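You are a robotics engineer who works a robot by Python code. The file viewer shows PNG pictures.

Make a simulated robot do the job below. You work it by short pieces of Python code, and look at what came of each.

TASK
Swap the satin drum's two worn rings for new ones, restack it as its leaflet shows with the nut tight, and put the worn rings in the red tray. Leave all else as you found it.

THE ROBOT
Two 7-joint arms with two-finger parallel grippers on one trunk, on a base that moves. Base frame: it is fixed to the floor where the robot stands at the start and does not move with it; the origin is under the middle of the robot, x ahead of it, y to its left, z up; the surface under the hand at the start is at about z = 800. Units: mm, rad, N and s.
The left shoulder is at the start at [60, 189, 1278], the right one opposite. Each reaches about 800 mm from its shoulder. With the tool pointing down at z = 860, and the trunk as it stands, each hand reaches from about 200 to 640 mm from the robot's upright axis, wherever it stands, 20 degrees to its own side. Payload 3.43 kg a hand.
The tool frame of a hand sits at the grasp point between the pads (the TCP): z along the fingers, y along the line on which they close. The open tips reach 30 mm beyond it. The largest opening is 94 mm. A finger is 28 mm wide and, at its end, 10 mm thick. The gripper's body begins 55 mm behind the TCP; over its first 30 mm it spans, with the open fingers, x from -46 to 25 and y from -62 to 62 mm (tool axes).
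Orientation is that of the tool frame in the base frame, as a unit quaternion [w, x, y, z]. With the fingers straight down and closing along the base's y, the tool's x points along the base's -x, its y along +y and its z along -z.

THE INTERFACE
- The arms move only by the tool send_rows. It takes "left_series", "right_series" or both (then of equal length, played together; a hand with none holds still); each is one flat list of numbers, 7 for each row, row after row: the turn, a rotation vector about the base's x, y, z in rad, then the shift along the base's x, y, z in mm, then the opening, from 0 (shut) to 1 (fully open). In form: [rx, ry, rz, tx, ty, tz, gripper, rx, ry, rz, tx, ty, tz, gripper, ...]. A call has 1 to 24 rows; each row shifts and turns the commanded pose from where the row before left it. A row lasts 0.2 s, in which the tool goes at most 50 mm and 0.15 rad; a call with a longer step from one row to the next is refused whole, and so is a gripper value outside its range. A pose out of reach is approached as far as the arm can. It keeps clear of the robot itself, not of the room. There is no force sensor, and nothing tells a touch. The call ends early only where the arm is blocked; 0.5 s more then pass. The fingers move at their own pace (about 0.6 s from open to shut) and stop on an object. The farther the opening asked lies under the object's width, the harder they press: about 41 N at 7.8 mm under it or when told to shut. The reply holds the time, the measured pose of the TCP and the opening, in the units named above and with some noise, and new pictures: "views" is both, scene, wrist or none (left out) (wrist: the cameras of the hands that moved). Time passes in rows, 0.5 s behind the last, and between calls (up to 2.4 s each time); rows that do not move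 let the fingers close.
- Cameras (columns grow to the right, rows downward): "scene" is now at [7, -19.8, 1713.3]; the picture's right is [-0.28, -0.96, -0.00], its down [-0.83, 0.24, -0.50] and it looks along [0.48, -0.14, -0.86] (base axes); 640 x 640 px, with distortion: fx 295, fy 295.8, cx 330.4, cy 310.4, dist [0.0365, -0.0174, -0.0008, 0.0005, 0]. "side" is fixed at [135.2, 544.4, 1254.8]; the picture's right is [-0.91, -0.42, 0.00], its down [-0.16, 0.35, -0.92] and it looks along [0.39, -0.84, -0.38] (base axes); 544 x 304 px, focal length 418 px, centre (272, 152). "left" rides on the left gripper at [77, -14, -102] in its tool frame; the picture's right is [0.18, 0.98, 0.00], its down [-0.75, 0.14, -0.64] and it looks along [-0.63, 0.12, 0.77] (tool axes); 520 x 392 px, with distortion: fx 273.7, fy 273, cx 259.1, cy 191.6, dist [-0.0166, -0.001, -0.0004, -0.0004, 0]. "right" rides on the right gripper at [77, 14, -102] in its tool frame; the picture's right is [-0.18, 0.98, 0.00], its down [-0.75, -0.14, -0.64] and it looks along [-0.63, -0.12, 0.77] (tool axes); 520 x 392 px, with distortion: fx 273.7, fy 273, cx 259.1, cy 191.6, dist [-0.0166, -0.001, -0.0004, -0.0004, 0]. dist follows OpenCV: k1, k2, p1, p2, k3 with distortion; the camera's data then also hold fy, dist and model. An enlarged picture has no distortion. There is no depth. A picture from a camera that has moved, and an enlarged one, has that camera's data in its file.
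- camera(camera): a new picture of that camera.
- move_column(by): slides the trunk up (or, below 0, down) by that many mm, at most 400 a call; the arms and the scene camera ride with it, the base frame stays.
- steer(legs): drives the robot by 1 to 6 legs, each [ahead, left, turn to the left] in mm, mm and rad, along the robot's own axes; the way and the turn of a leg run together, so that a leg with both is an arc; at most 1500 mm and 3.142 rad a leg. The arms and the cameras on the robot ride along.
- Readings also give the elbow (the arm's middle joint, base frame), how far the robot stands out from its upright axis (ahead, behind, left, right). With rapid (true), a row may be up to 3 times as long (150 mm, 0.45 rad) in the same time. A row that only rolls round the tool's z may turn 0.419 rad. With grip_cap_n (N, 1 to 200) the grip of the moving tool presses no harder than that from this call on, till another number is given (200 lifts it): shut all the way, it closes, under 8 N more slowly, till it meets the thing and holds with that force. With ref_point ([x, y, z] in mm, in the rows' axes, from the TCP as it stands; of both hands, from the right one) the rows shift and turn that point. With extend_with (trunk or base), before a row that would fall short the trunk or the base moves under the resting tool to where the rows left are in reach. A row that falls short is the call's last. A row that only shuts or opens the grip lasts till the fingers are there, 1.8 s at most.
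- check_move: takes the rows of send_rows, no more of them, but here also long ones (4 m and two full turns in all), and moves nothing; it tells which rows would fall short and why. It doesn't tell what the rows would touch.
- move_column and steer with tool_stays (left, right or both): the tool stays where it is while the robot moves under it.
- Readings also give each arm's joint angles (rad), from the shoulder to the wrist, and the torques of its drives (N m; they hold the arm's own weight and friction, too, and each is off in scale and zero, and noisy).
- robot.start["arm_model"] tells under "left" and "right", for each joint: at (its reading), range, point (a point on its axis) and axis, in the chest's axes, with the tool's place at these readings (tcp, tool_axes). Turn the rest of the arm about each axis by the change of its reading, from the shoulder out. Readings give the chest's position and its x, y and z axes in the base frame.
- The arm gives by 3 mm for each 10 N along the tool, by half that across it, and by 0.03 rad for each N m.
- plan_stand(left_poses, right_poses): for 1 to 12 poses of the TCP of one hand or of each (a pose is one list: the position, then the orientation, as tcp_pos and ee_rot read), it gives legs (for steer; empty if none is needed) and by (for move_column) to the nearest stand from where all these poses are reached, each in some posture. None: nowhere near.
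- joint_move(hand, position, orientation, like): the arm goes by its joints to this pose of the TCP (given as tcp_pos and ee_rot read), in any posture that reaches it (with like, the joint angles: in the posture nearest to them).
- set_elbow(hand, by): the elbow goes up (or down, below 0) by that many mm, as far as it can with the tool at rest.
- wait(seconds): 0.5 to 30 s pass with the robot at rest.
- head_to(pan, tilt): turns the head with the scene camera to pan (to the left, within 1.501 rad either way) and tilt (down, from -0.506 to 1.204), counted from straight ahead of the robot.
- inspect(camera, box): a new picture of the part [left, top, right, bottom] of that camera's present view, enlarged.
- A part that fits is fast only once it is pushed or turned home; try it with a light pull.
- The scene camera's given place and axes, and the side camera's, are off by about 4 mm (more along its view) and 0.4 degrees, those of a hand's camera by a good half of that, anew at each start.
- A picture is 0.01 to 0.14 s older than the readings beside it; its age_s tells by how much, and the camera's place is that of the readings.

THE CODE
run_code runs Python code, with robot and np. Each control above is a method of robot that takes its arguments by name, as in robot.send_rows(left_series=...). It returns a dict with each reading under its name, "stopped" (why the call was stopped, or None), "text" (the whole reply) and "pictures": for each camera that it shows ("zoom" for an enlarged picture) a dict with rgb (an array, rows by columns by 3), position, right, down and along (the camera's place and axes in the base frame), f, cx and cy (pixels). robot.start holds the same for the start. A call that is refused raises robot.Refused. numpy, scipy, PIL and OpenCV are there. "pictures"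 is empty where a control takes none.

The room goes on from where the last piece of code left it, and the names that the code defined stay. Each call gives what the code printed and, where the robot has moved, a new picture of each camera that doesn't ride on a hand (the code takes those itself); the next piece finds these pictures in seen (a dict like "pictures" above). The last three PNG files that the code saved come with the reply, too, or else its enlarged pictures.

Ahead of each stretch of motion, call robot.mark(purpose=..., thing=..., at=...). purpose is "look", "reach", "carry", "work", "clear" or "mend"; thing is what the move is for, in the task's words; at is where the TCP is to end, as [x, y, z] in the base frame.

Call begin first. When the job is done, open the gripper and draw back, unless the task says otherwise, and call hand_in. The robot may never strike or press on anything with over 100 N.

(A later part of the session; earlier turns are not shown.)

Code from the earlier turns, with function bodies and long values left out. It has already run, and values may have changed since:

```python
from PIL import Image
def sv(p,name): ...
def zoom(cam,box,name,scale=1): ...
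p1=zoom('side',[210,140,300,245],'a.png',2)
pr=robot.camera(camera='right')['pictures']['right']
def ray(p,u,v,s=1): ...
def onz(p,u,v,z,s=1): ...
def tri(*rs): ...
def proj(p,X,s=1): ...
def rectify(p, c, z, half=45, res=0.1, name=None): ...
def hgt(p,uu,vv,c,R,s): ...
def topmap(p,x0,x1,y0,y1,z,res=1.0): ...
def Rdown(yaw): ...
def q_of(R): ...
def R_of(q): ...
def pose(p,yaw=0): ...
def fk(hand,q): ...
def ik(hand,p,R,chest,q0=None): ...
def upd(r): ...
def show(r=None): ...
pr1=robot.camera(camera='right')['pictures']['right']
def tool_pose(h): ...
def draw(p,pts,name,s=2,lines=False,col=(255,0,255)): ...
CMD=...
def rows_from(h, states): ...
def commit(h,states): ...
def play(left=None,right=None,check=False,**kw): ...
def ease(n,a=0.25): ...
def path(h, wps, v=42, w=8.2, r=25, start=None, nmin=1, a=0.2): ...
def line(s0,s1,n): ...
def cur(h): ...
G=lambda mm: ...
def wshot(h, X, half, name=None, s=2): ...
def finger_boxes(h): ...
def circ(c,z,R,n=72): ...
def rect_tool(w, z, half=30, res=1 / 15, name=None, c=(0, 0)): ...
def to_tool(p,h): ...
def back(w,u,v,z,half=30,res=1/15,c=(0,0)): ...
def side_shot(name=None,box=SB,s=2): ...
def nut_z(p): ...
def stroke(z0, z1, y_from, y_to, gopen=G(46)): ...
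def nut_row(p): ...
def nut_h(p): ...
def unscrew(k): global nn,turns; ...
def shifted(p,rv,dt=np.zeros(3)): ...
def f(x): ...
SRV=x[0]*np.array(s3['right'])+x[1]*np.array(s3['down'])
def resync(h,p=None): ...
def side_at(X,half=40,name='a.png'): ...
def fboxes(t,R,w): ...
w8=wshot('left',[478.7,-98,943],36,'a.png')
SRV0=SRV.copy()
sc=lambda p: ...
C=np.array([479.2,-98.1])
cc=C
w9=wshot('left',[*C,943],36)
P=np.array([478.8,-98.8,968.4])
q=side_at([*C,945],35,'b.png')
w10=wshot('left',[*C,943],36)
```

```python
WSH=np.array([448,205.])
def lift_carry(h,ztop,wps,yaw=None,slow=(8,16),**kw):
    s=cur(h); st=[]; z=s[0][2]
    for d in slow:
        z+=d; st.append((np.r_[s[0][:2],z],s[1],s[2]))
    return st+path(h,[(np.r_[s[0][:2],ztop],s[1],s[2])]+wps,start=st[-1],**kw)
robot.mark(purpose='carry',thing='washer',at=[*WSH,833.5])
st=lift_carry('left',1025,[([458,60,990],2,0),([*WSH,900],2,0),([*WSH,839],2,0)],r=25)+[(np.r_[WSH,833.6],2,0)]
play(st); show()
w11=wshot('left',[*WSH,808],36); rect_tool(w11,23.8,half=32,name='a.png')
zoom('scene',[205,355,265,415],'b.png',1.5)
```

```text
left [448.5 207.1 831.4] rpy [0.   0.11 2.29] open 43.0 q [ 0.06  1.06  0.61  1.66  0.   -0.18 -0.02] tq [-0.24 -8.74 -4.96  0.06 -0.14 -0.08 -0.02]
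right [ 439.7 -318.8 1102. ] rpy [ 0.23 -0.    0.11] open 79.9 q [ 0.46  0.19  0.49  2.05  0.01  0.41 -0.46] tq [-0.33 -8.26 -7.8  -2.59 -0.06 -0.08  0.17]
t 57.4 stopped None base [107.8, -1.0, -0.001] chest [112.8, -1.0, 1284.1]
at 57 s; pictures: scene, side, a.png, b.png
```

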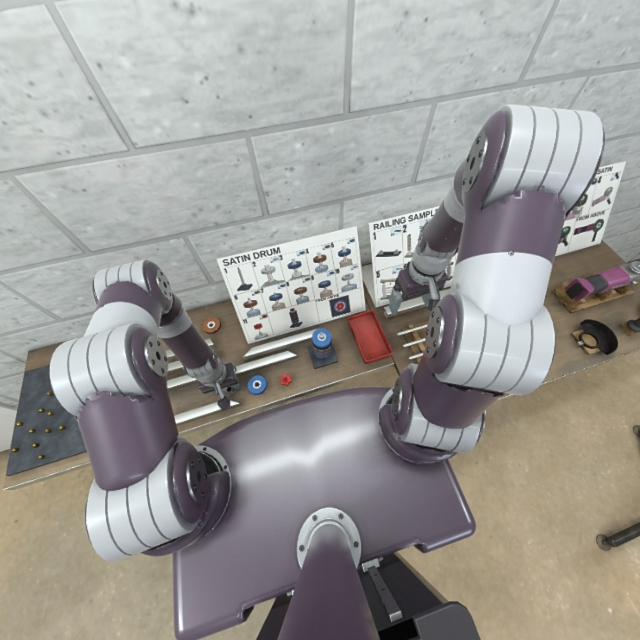

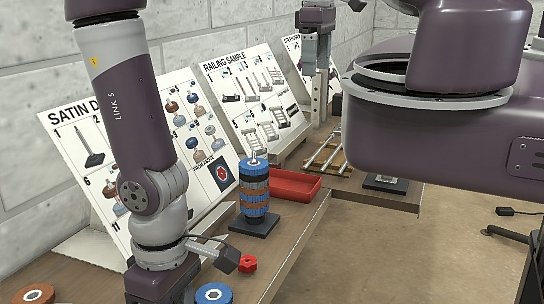

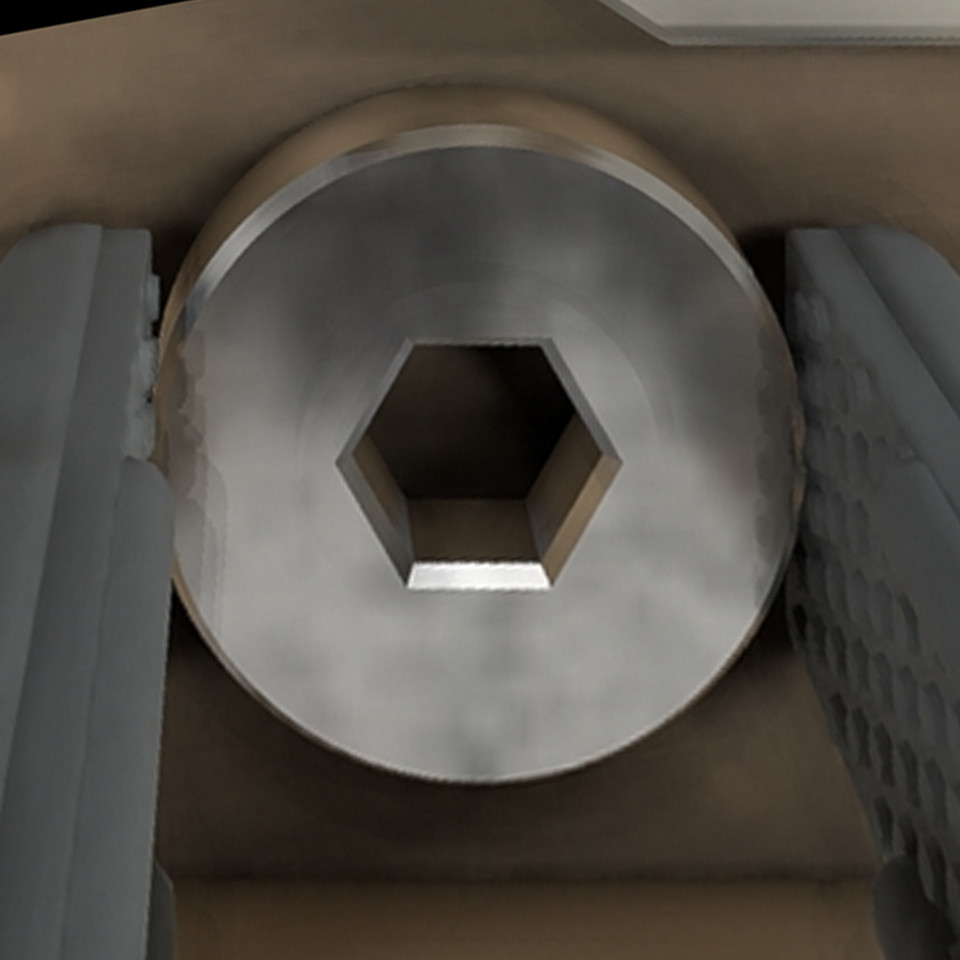

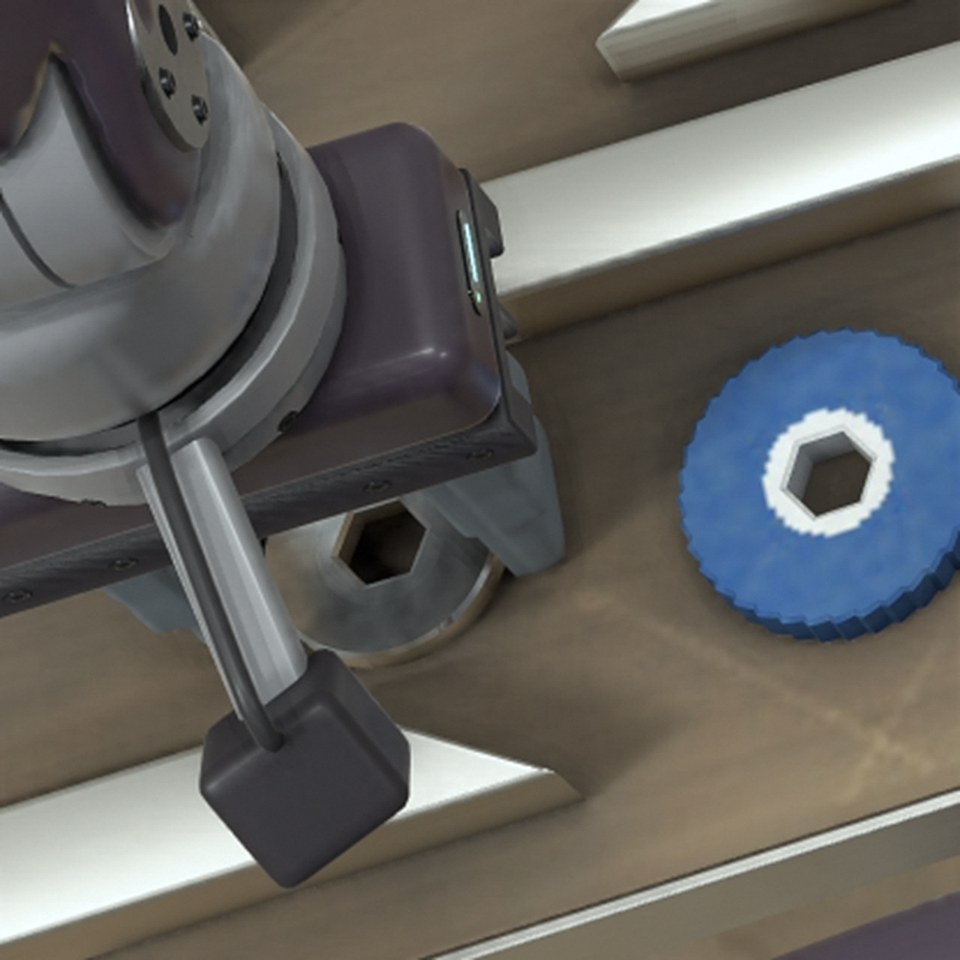

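```python
robot.mark(purpose='clear',thing='washer',at=[*WSH,880])
s=cur('left'); play([(s[0],2,G(58)),(s[0]+[0,0,14],2,G(58)),(s[0]+[0,0,48],2,G(62))]); show()
w12=wshot('left',[*WSH,808],40,'b.png')
robot.mark(purpose='reach',thing='top blue ring',at=[*C,985])
play(path('left',[([452,150,985],2,G(72)),([470,-40,1020],2,G(72)),([*C,1012],2,G(72)),([*C,985],2,G(72))],r=35)); show()
q=side_at([*C,940],35,'c.png')
w13=wshot('left',[*C,937],40); rect_tool(w13,48,half=34,name='a.png')
```

```text
left [448.1 205.6 878.6] rpy [0.12 0.23 2.29] open 61.4 q [ 0.06  0.9   0.61  1.78  0.01 -0.15 -0.03] tq [ 0.08 -9.78 -5.66  0.18 -0.11  0.1  -0.03]
right [ 439.9 -318.8 1101.9] rpy [ 0.23 -0.    0.11] open 79.9 q [ 0.46  0.19  0.49  2.04  0.01  0.41 -0.46] tq [-0.11 -9.04 -7.91 -2.19 -0.01 -0.08  0.11]
t 59.2 stopped None base [107.8, -1.0, -0.001] chest [113.0, -1.0, 1284.0]
left [481.  -97.4 984.5] rpy [0.12 0.11 2.06] open 71.8 q [-0.75  0.83  0.34  1.54  0.    0.43  0.78] tq [ -0.01 -12.11  -8.91  -2.88  -0.03   0.02  -0.03]
right [ 440.1 -319.1 1101.7] rpy [ 0.23 -0.    0.11] open 79.9 q [ 0.46  0.2   0.48  2.05  0.01  0.41 -0.46] tq [ 0.21 -8.34 -7.88 -2.56  0.05 -0.01  0.1 ]
t 61.7 stopped None base [107.8, -1.0, -0.001] chest [111.9, -1.3, 1282.8]
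at 62 s; pictures: scene, side, b.png, c.png, a.png
```

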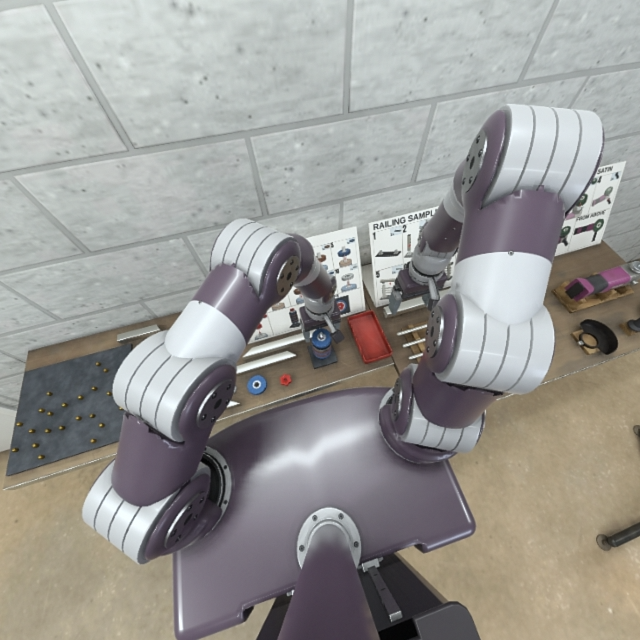

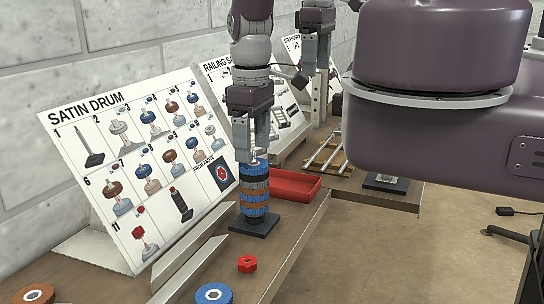

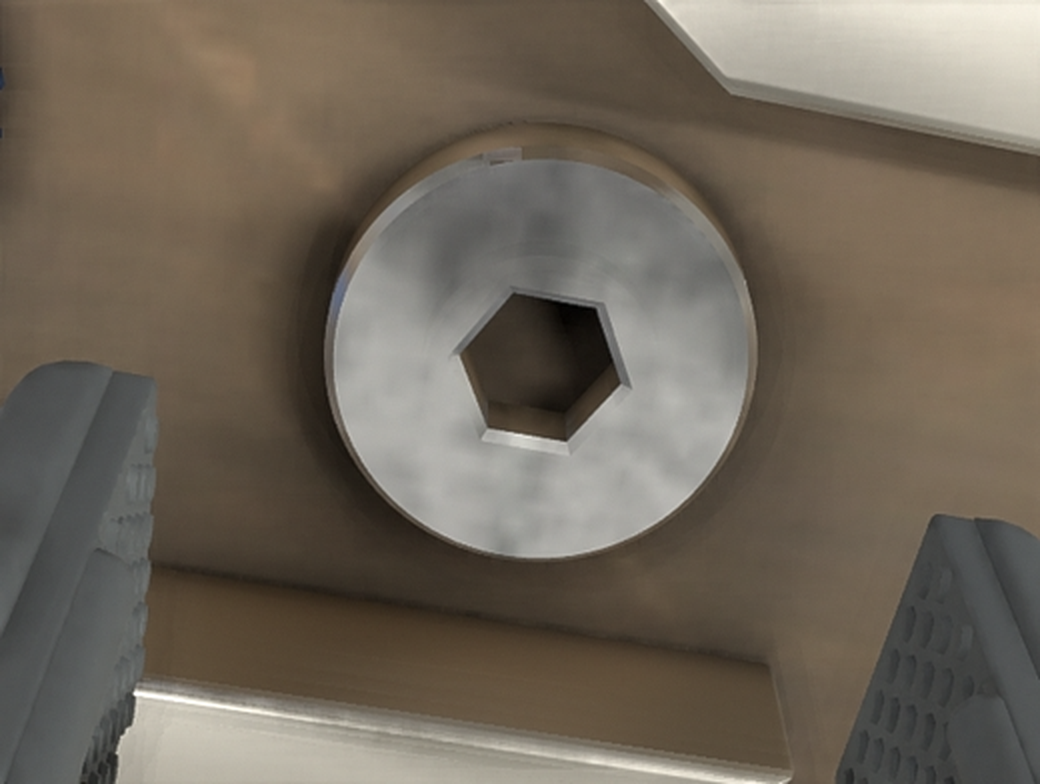

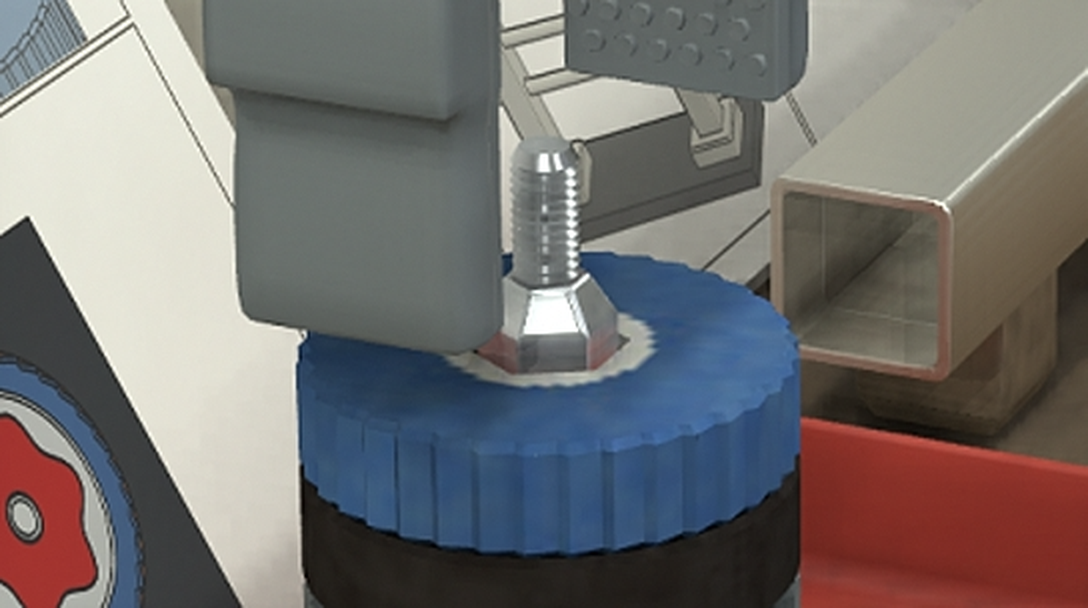

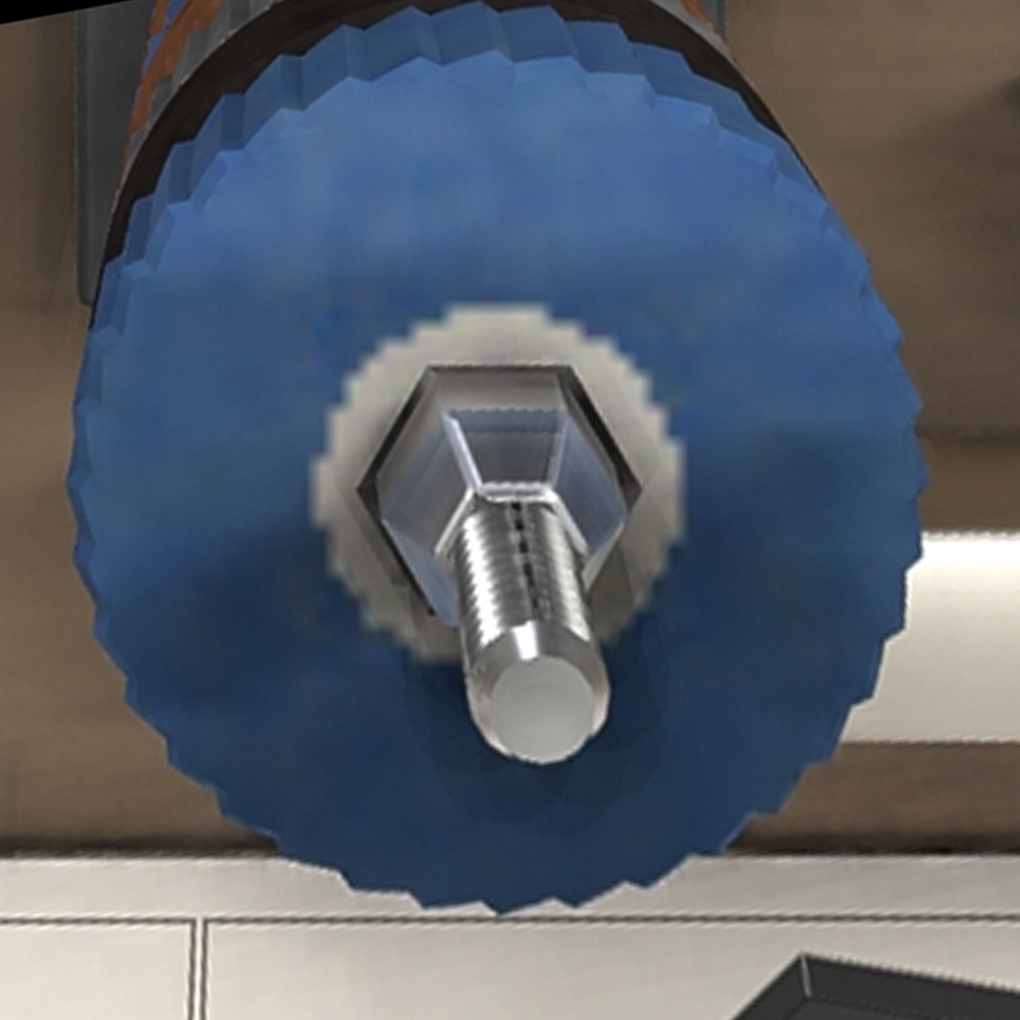

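```python
resync('left',[480.7,-97.4,984.7])
robot.mark(purpose='reach',thing='top blue ring',at=[*C,955.3])
play(path('left',[([*C,955.2],2,G(68))],v=14)); show()
q=side_at([*C,930],35,'b.png')
draw(q,fboxes(CMD['left']['p'],CMD['left']['R'],34.8)+[circ(cc,936.8,29),circ(cc,922.8,29)],'b.png',lines=True)
w14=wshot('left',[*C,937],40); rect_tool(w14,18.4,half=34,name='a.png')
```

```text
left [478.4 -99.4 954.4] rpy [0.24 0.34 2.18] open 68.0 q [-0.75  0.89  0.35  1.5   0.    0.4   0.79] tq [  0.31 -11.79  -8.82  -3.37  -0.02   0.02  -0.03]
right [ 440.2 -318.7 1101.2] rpy [ 0.23 -0.    0.11] open 79.9 q [ 0.46  0.18  0.48  2.05  0.01  0.43 -0.46] tq [-0.33 -9.06 -7.95 -2.21 -0.02 -0.05  0.13]
t 62.8 stopped None base [107.8, -1.0, -0.001] chest [112.1, -1.1, 1278.2]
at 63 s; pictures: scene, side, b.png, a.png
```

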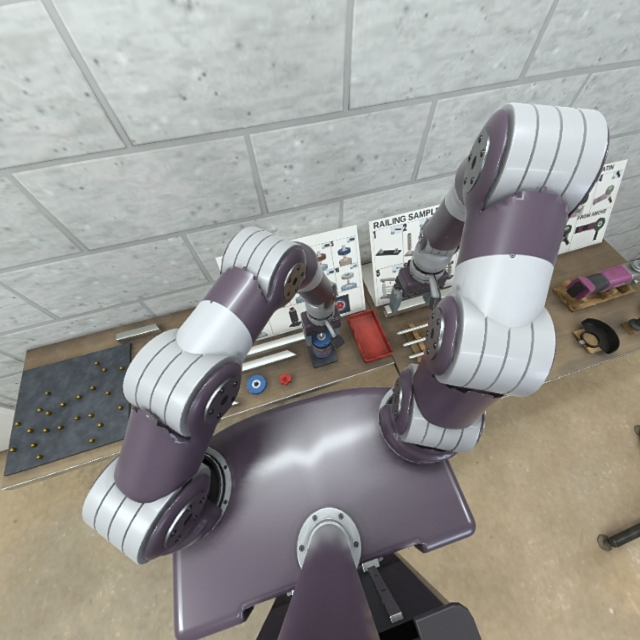

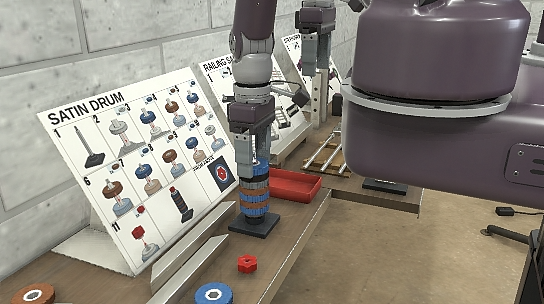

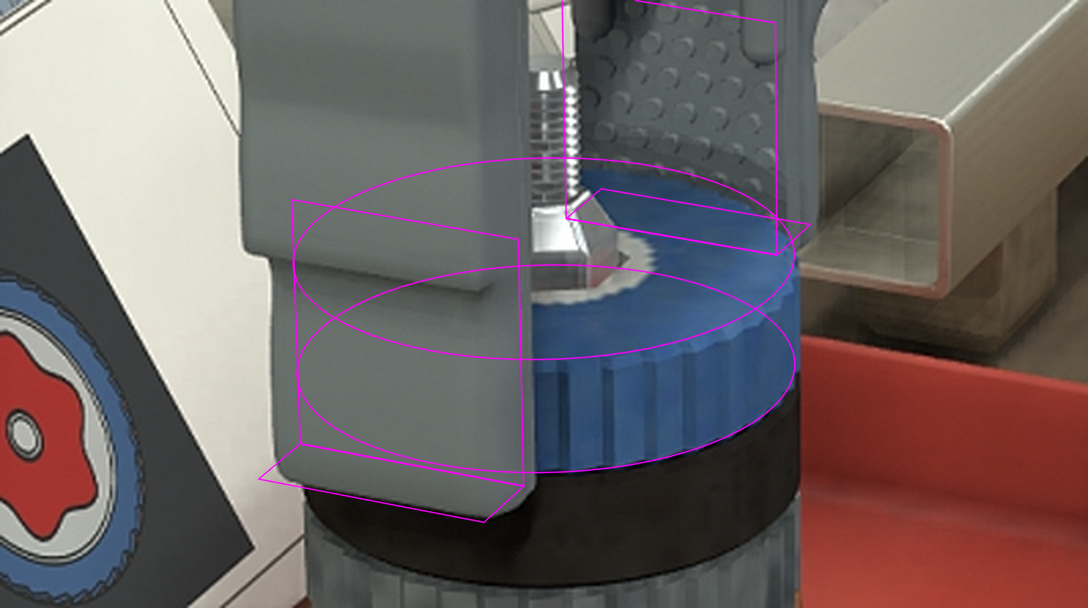

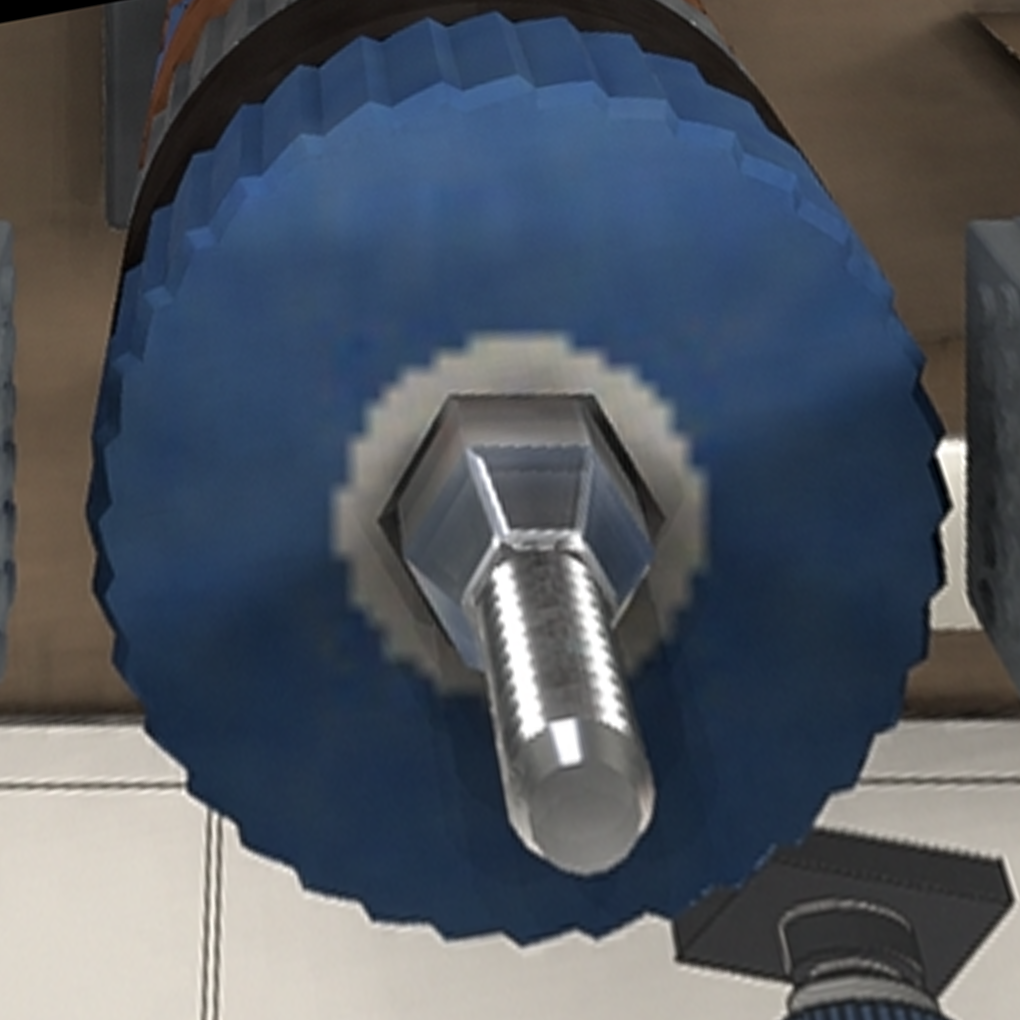

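```python
resync('left',[478.7,-98.8,955.0])
P=np.r_[C,955.0]
robot.mark(purpose='reach',thing='top blue ring',at=list(P))
play([(P,2,G(64)),(P,2,0)]); show()
robot.mark(purpose='carry',thing='top blue ring',at=[*C,985])
play([(P+[0,0,d],2,0) for d in(4,12,22,32)]); show()
q=side_at([*C,935],45,'b.png')
w15=wshot('left',[*C,968],40); rect_tool(w15,18.4,half=34,name='a.png')
```

```text
left [478.6 -98.3 954.7] rpy [0.12 0.11 2.06] open 56.7 q [-0.75  0.89  0.36  1.51 -0.    0.39  0.79] tq [  0.24 -11.78  -8.98  -3.18  -0.22   0.04   0.04]
right [ 440.3 -318.7 1101.2] rpy [ 0.23 -0.    0.11] open 79.9 q [ 0.46  0.18  0.48  2.05  0.01  0.43 -0.46] tq [-0.26 -9.   -7.9  -2.3  -0.02 -0.03  0.13]
t 64.0 stopped None base [107.8, -1.0, -0.001] chest [111.9, -1.2, 1278.1]
left [479.3 -95.4 985.8] rpy [ 0.11 -0.    2.06] open 56.7 q [-0.75  0.8   0.35  1.56 -0.01  0.44  0.79] tq [ -0.37 -11.35  -9.62  -3.54  -0.11   0.16   0.01]
right [ 440.3 -318.6 1101.3] rpy [ 0.23 -0.    0.11] open 79.9 q [ 0.46  0.18  0.48  2.05  0.01  0.43 -0.46] tq [ 0.05 -8.41 -7.93 -2.49 -0.01 -0.05  0.11]
t 65.3 stopped None base [107.8, -0.9, -0.001] chest [112.0, -0.9, 1278.1]
at 65 s; pictures: scene, side, b.png, a.png
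```

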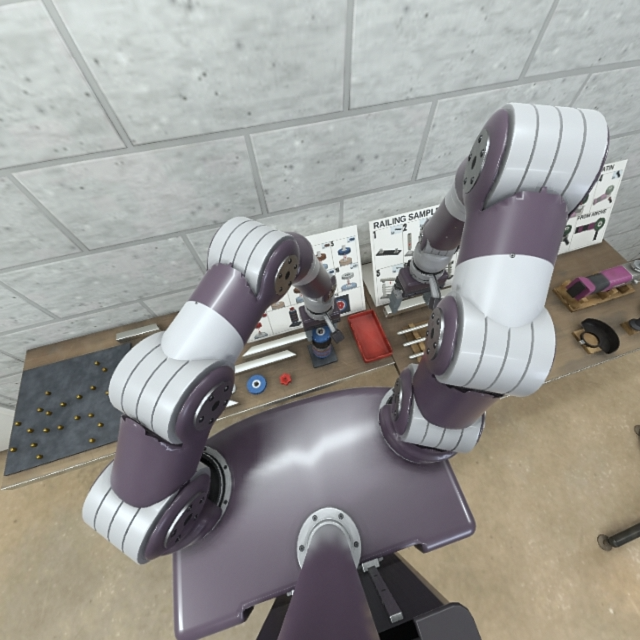

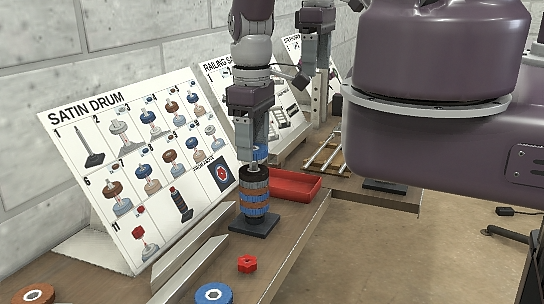

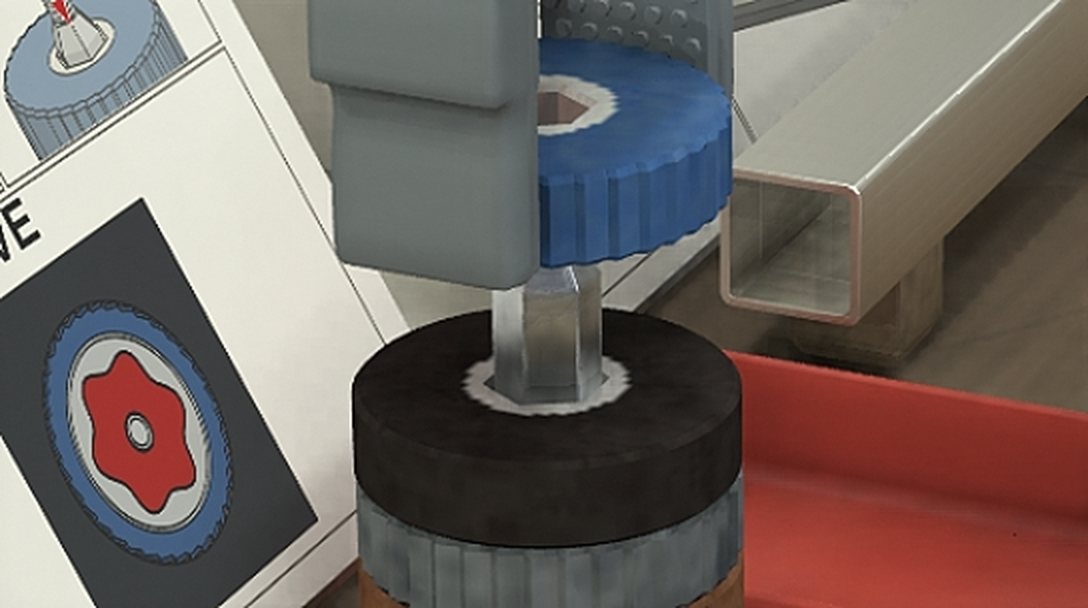

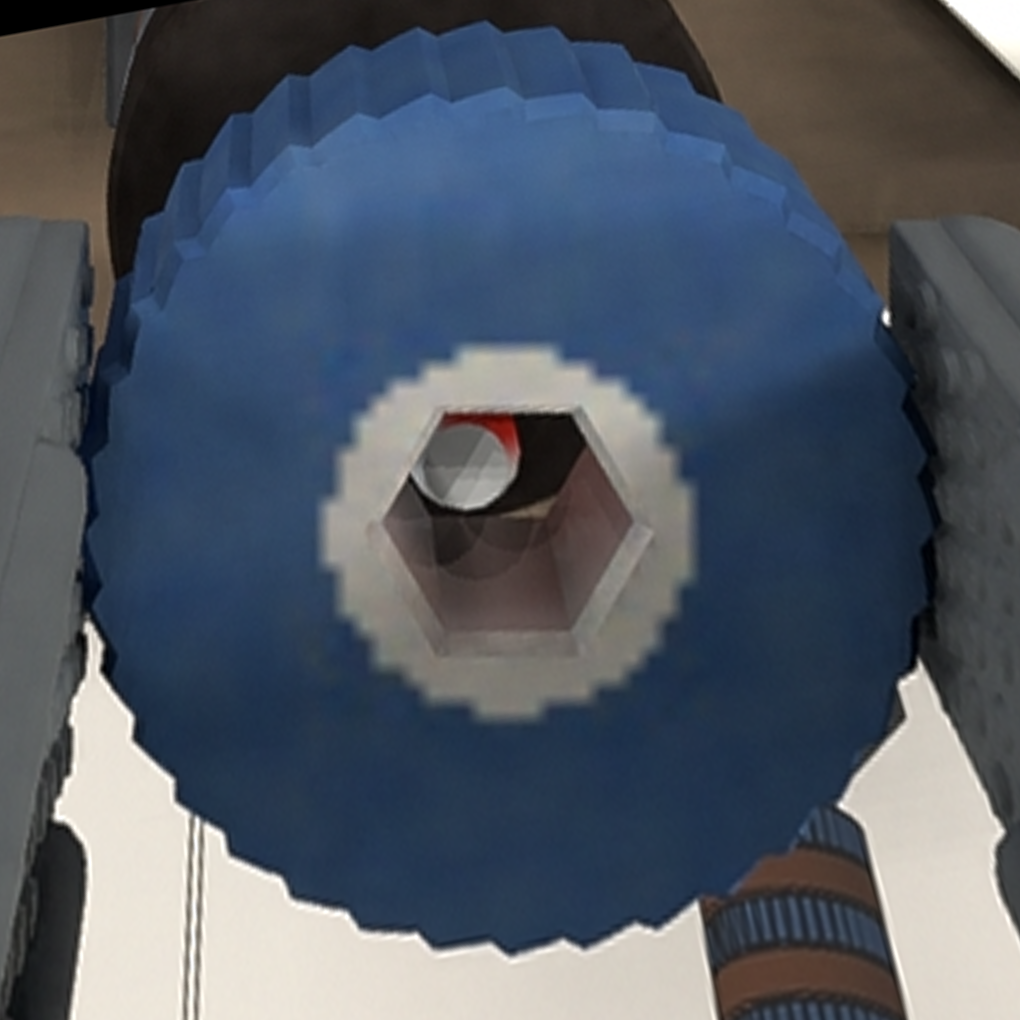

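```python
print('near-left rim',tri(ray(pr,563,174,2),ray(pr1,539,6,2),ray(sc(p1),862,307,2)))
print('near-right rim',tri(ray(pr,444,200,2),ray(pr1,399,42,2),ray(sc(p1),929,213,2)))
zt=zoom('scene',[340,305,400,370],'b.png',1.5)
m1=topmap(pr1,390,600,-340,-190,827,0.3); m2=topmap(pr1,390,600,-340,-190,803,0.3)
Image.fromarray(np.hstack([m1,m2])).save('a.png')
```

```text
near-left rim (array([ 405.21, -223.15,  826.63]), [3.98, 1.48, 2.97])
near-right rim (array([ 409.08, -315.53,  824.77]), [4.19, 1.25, 4.27])
at 65 s; pictures: b.png, a.png
```

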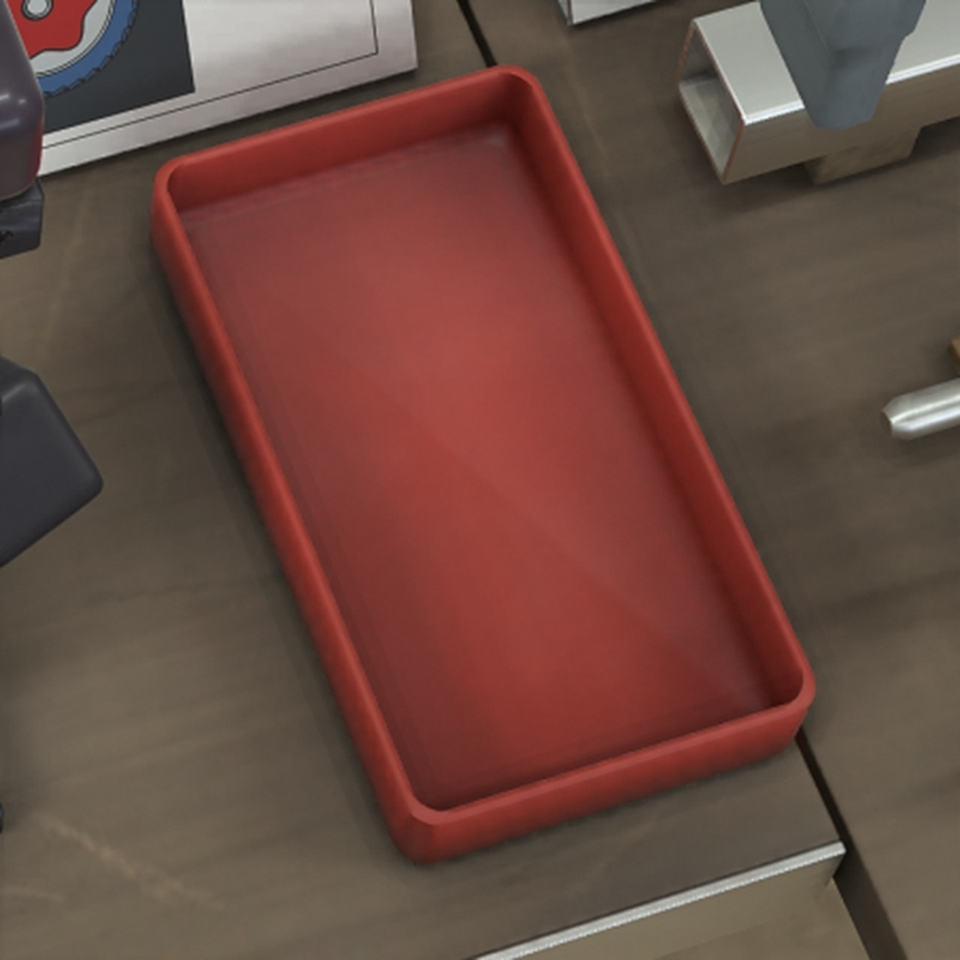

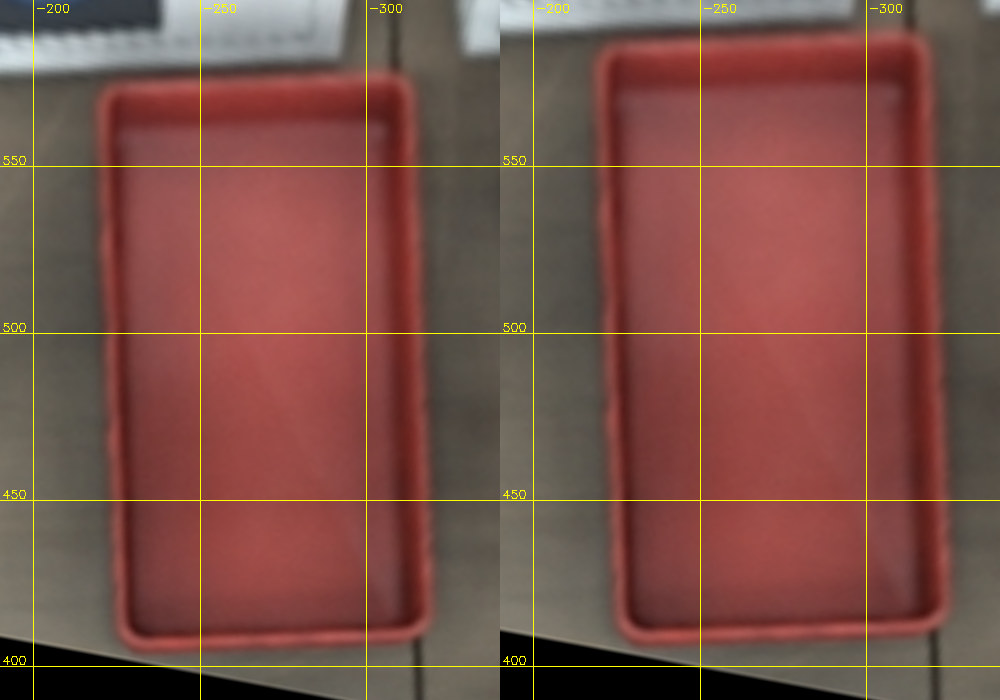

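```python
OLD=np.array([451,292.])
robot.mark(purpose='carry',thing='top blue ring',at=[*OLD,832.7])
st=path('left',[([*C,1025],2,0),([458,80,995],2,0),([*OLD,910],2,0),([*OLD,839],2,0)],r=25)+[(np.r_[OLD,833.0],2,0)]
play(st); show()
w16=wshot('left',[*OLD,814],45,'b.png'); rect_tool(w16,18.4,half=34,name='a.png')
```

```text
left [452.3 293.2 832.7] rpy [ 0.11 -0.    2.06] open 56.7 q [ 0.35  0.83  1.    1.3  -0.32  0.01  0.  ] tq [ 0.24 -9.82 -6.43 -0.47 -0.1   0.12 -0.03]
right [ 440.7 -318.3 1100.4] rpy [ 0.11 -0.    0.11] open 79.9 q [ 0.46  0.21  0.41  2.09  0.01  0.43 -0.46] tq [-0.22 -8.94 -7.78 -2.28 -0.02 -0.03  0.14]
t 68.9 stopped None base [107.8, -1.0, -0.001] chest [113.0, -0.2, 1275.1]
at 69 s; pictures: scene, side, b.png, a.png
```

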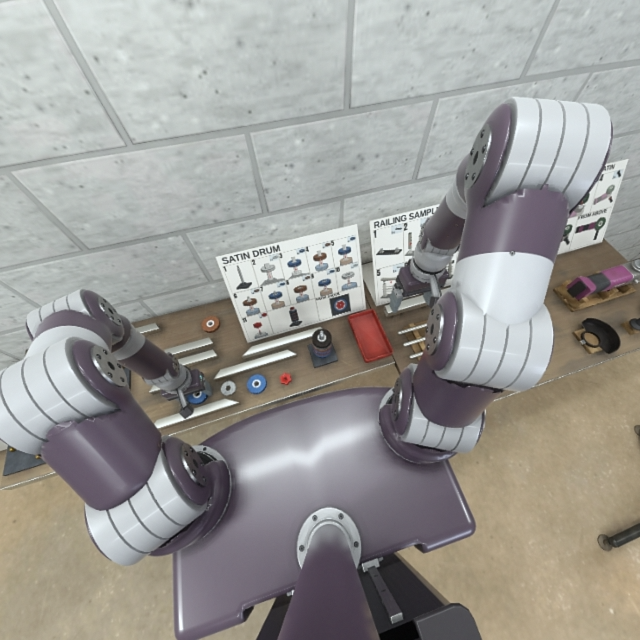

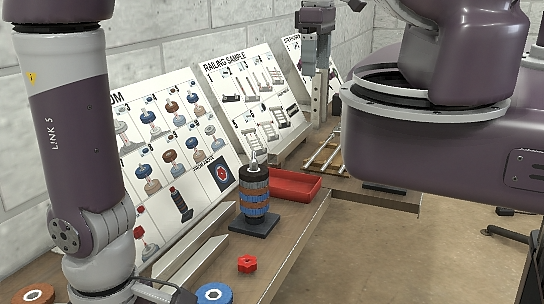

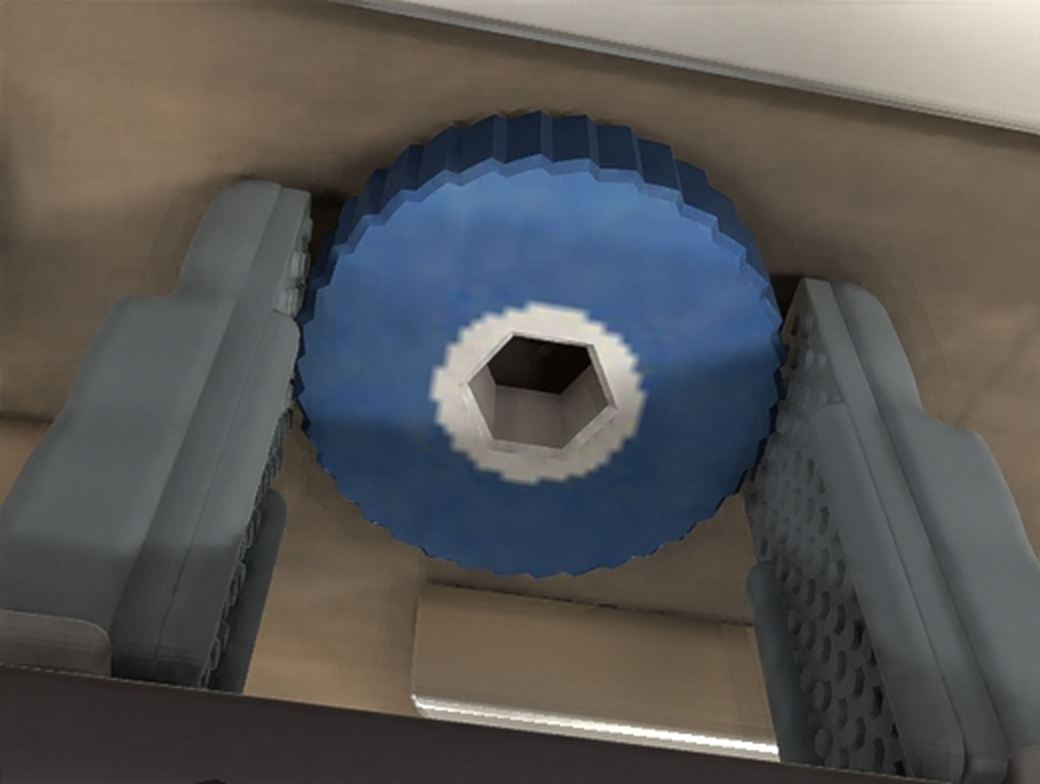

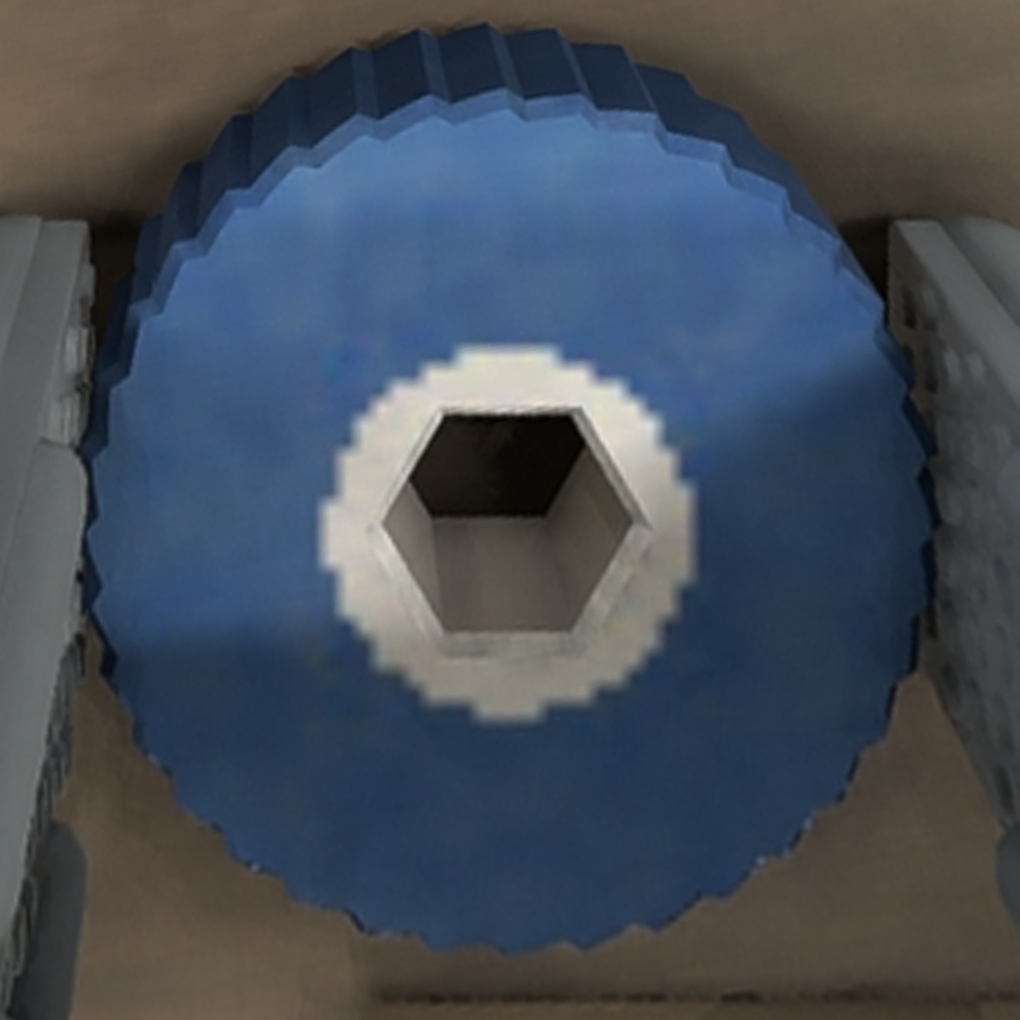

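```python
robot.mark(purpose='clear',thing='top blue ring',at=[*OLD,885])
s=cur('left'); play([(s[0],2,G(70)),(s[0]+[0,0,14],2,G(70)),(s[0]+[0,0,52],2,G(72))])
w17=wshot('left',[*OLD,814],45)
resync('right',[440.2,-319,1100.9])
robot.mark(purpose='reach',thing='worn black ring',at=[*C,975])
play(right=path('right',[([476,-115,1050],-38,G(74)),([*C,1015],-43,G(72)),([*C,975],-43,G(72))],r=35)); show()
q=side_at([*C,930],38,'c.png')
draw(q,fboxes(CMD['right']['p'],CMD['right']['R'],36.8)+[circ(cc,922.8,29),circ(cc,908.8,29)],'c.png',lines=True)
w18=wshot('right',[*C,925],45); rect_tool(w18,52.2,half=34,name='a.png'); rect_tool(w18,30,half=50,res=0.1,name='b.png')
```

```text
left [448.4 291.1 882.5] rpy [0.12 0.11 2.06] open 71.8 q [ 0.35  0.68  0.93  1.52 -0.3   0.01 -0.01] tq [ 0.07 -9.08 -7.06 -0.71 -0.05  0.08  0.  ]
right [480.7 -97.1 973.6] rpy [ -0.04   0.11 -42.82] open 72.0 q [-0.29  0.59  0.55  1.85  0.    0.15  1.03] tq [ -0.27 -11.94  -7.69  -0.98  -0.02  -0.12   0.13]
t 73.5 stopped None base [107.8, -1.0, -0.001] chest [113.1, -0.2, 1275.9]
at 74 s; pictures: scene, side, c.png, a.png, b.png
```

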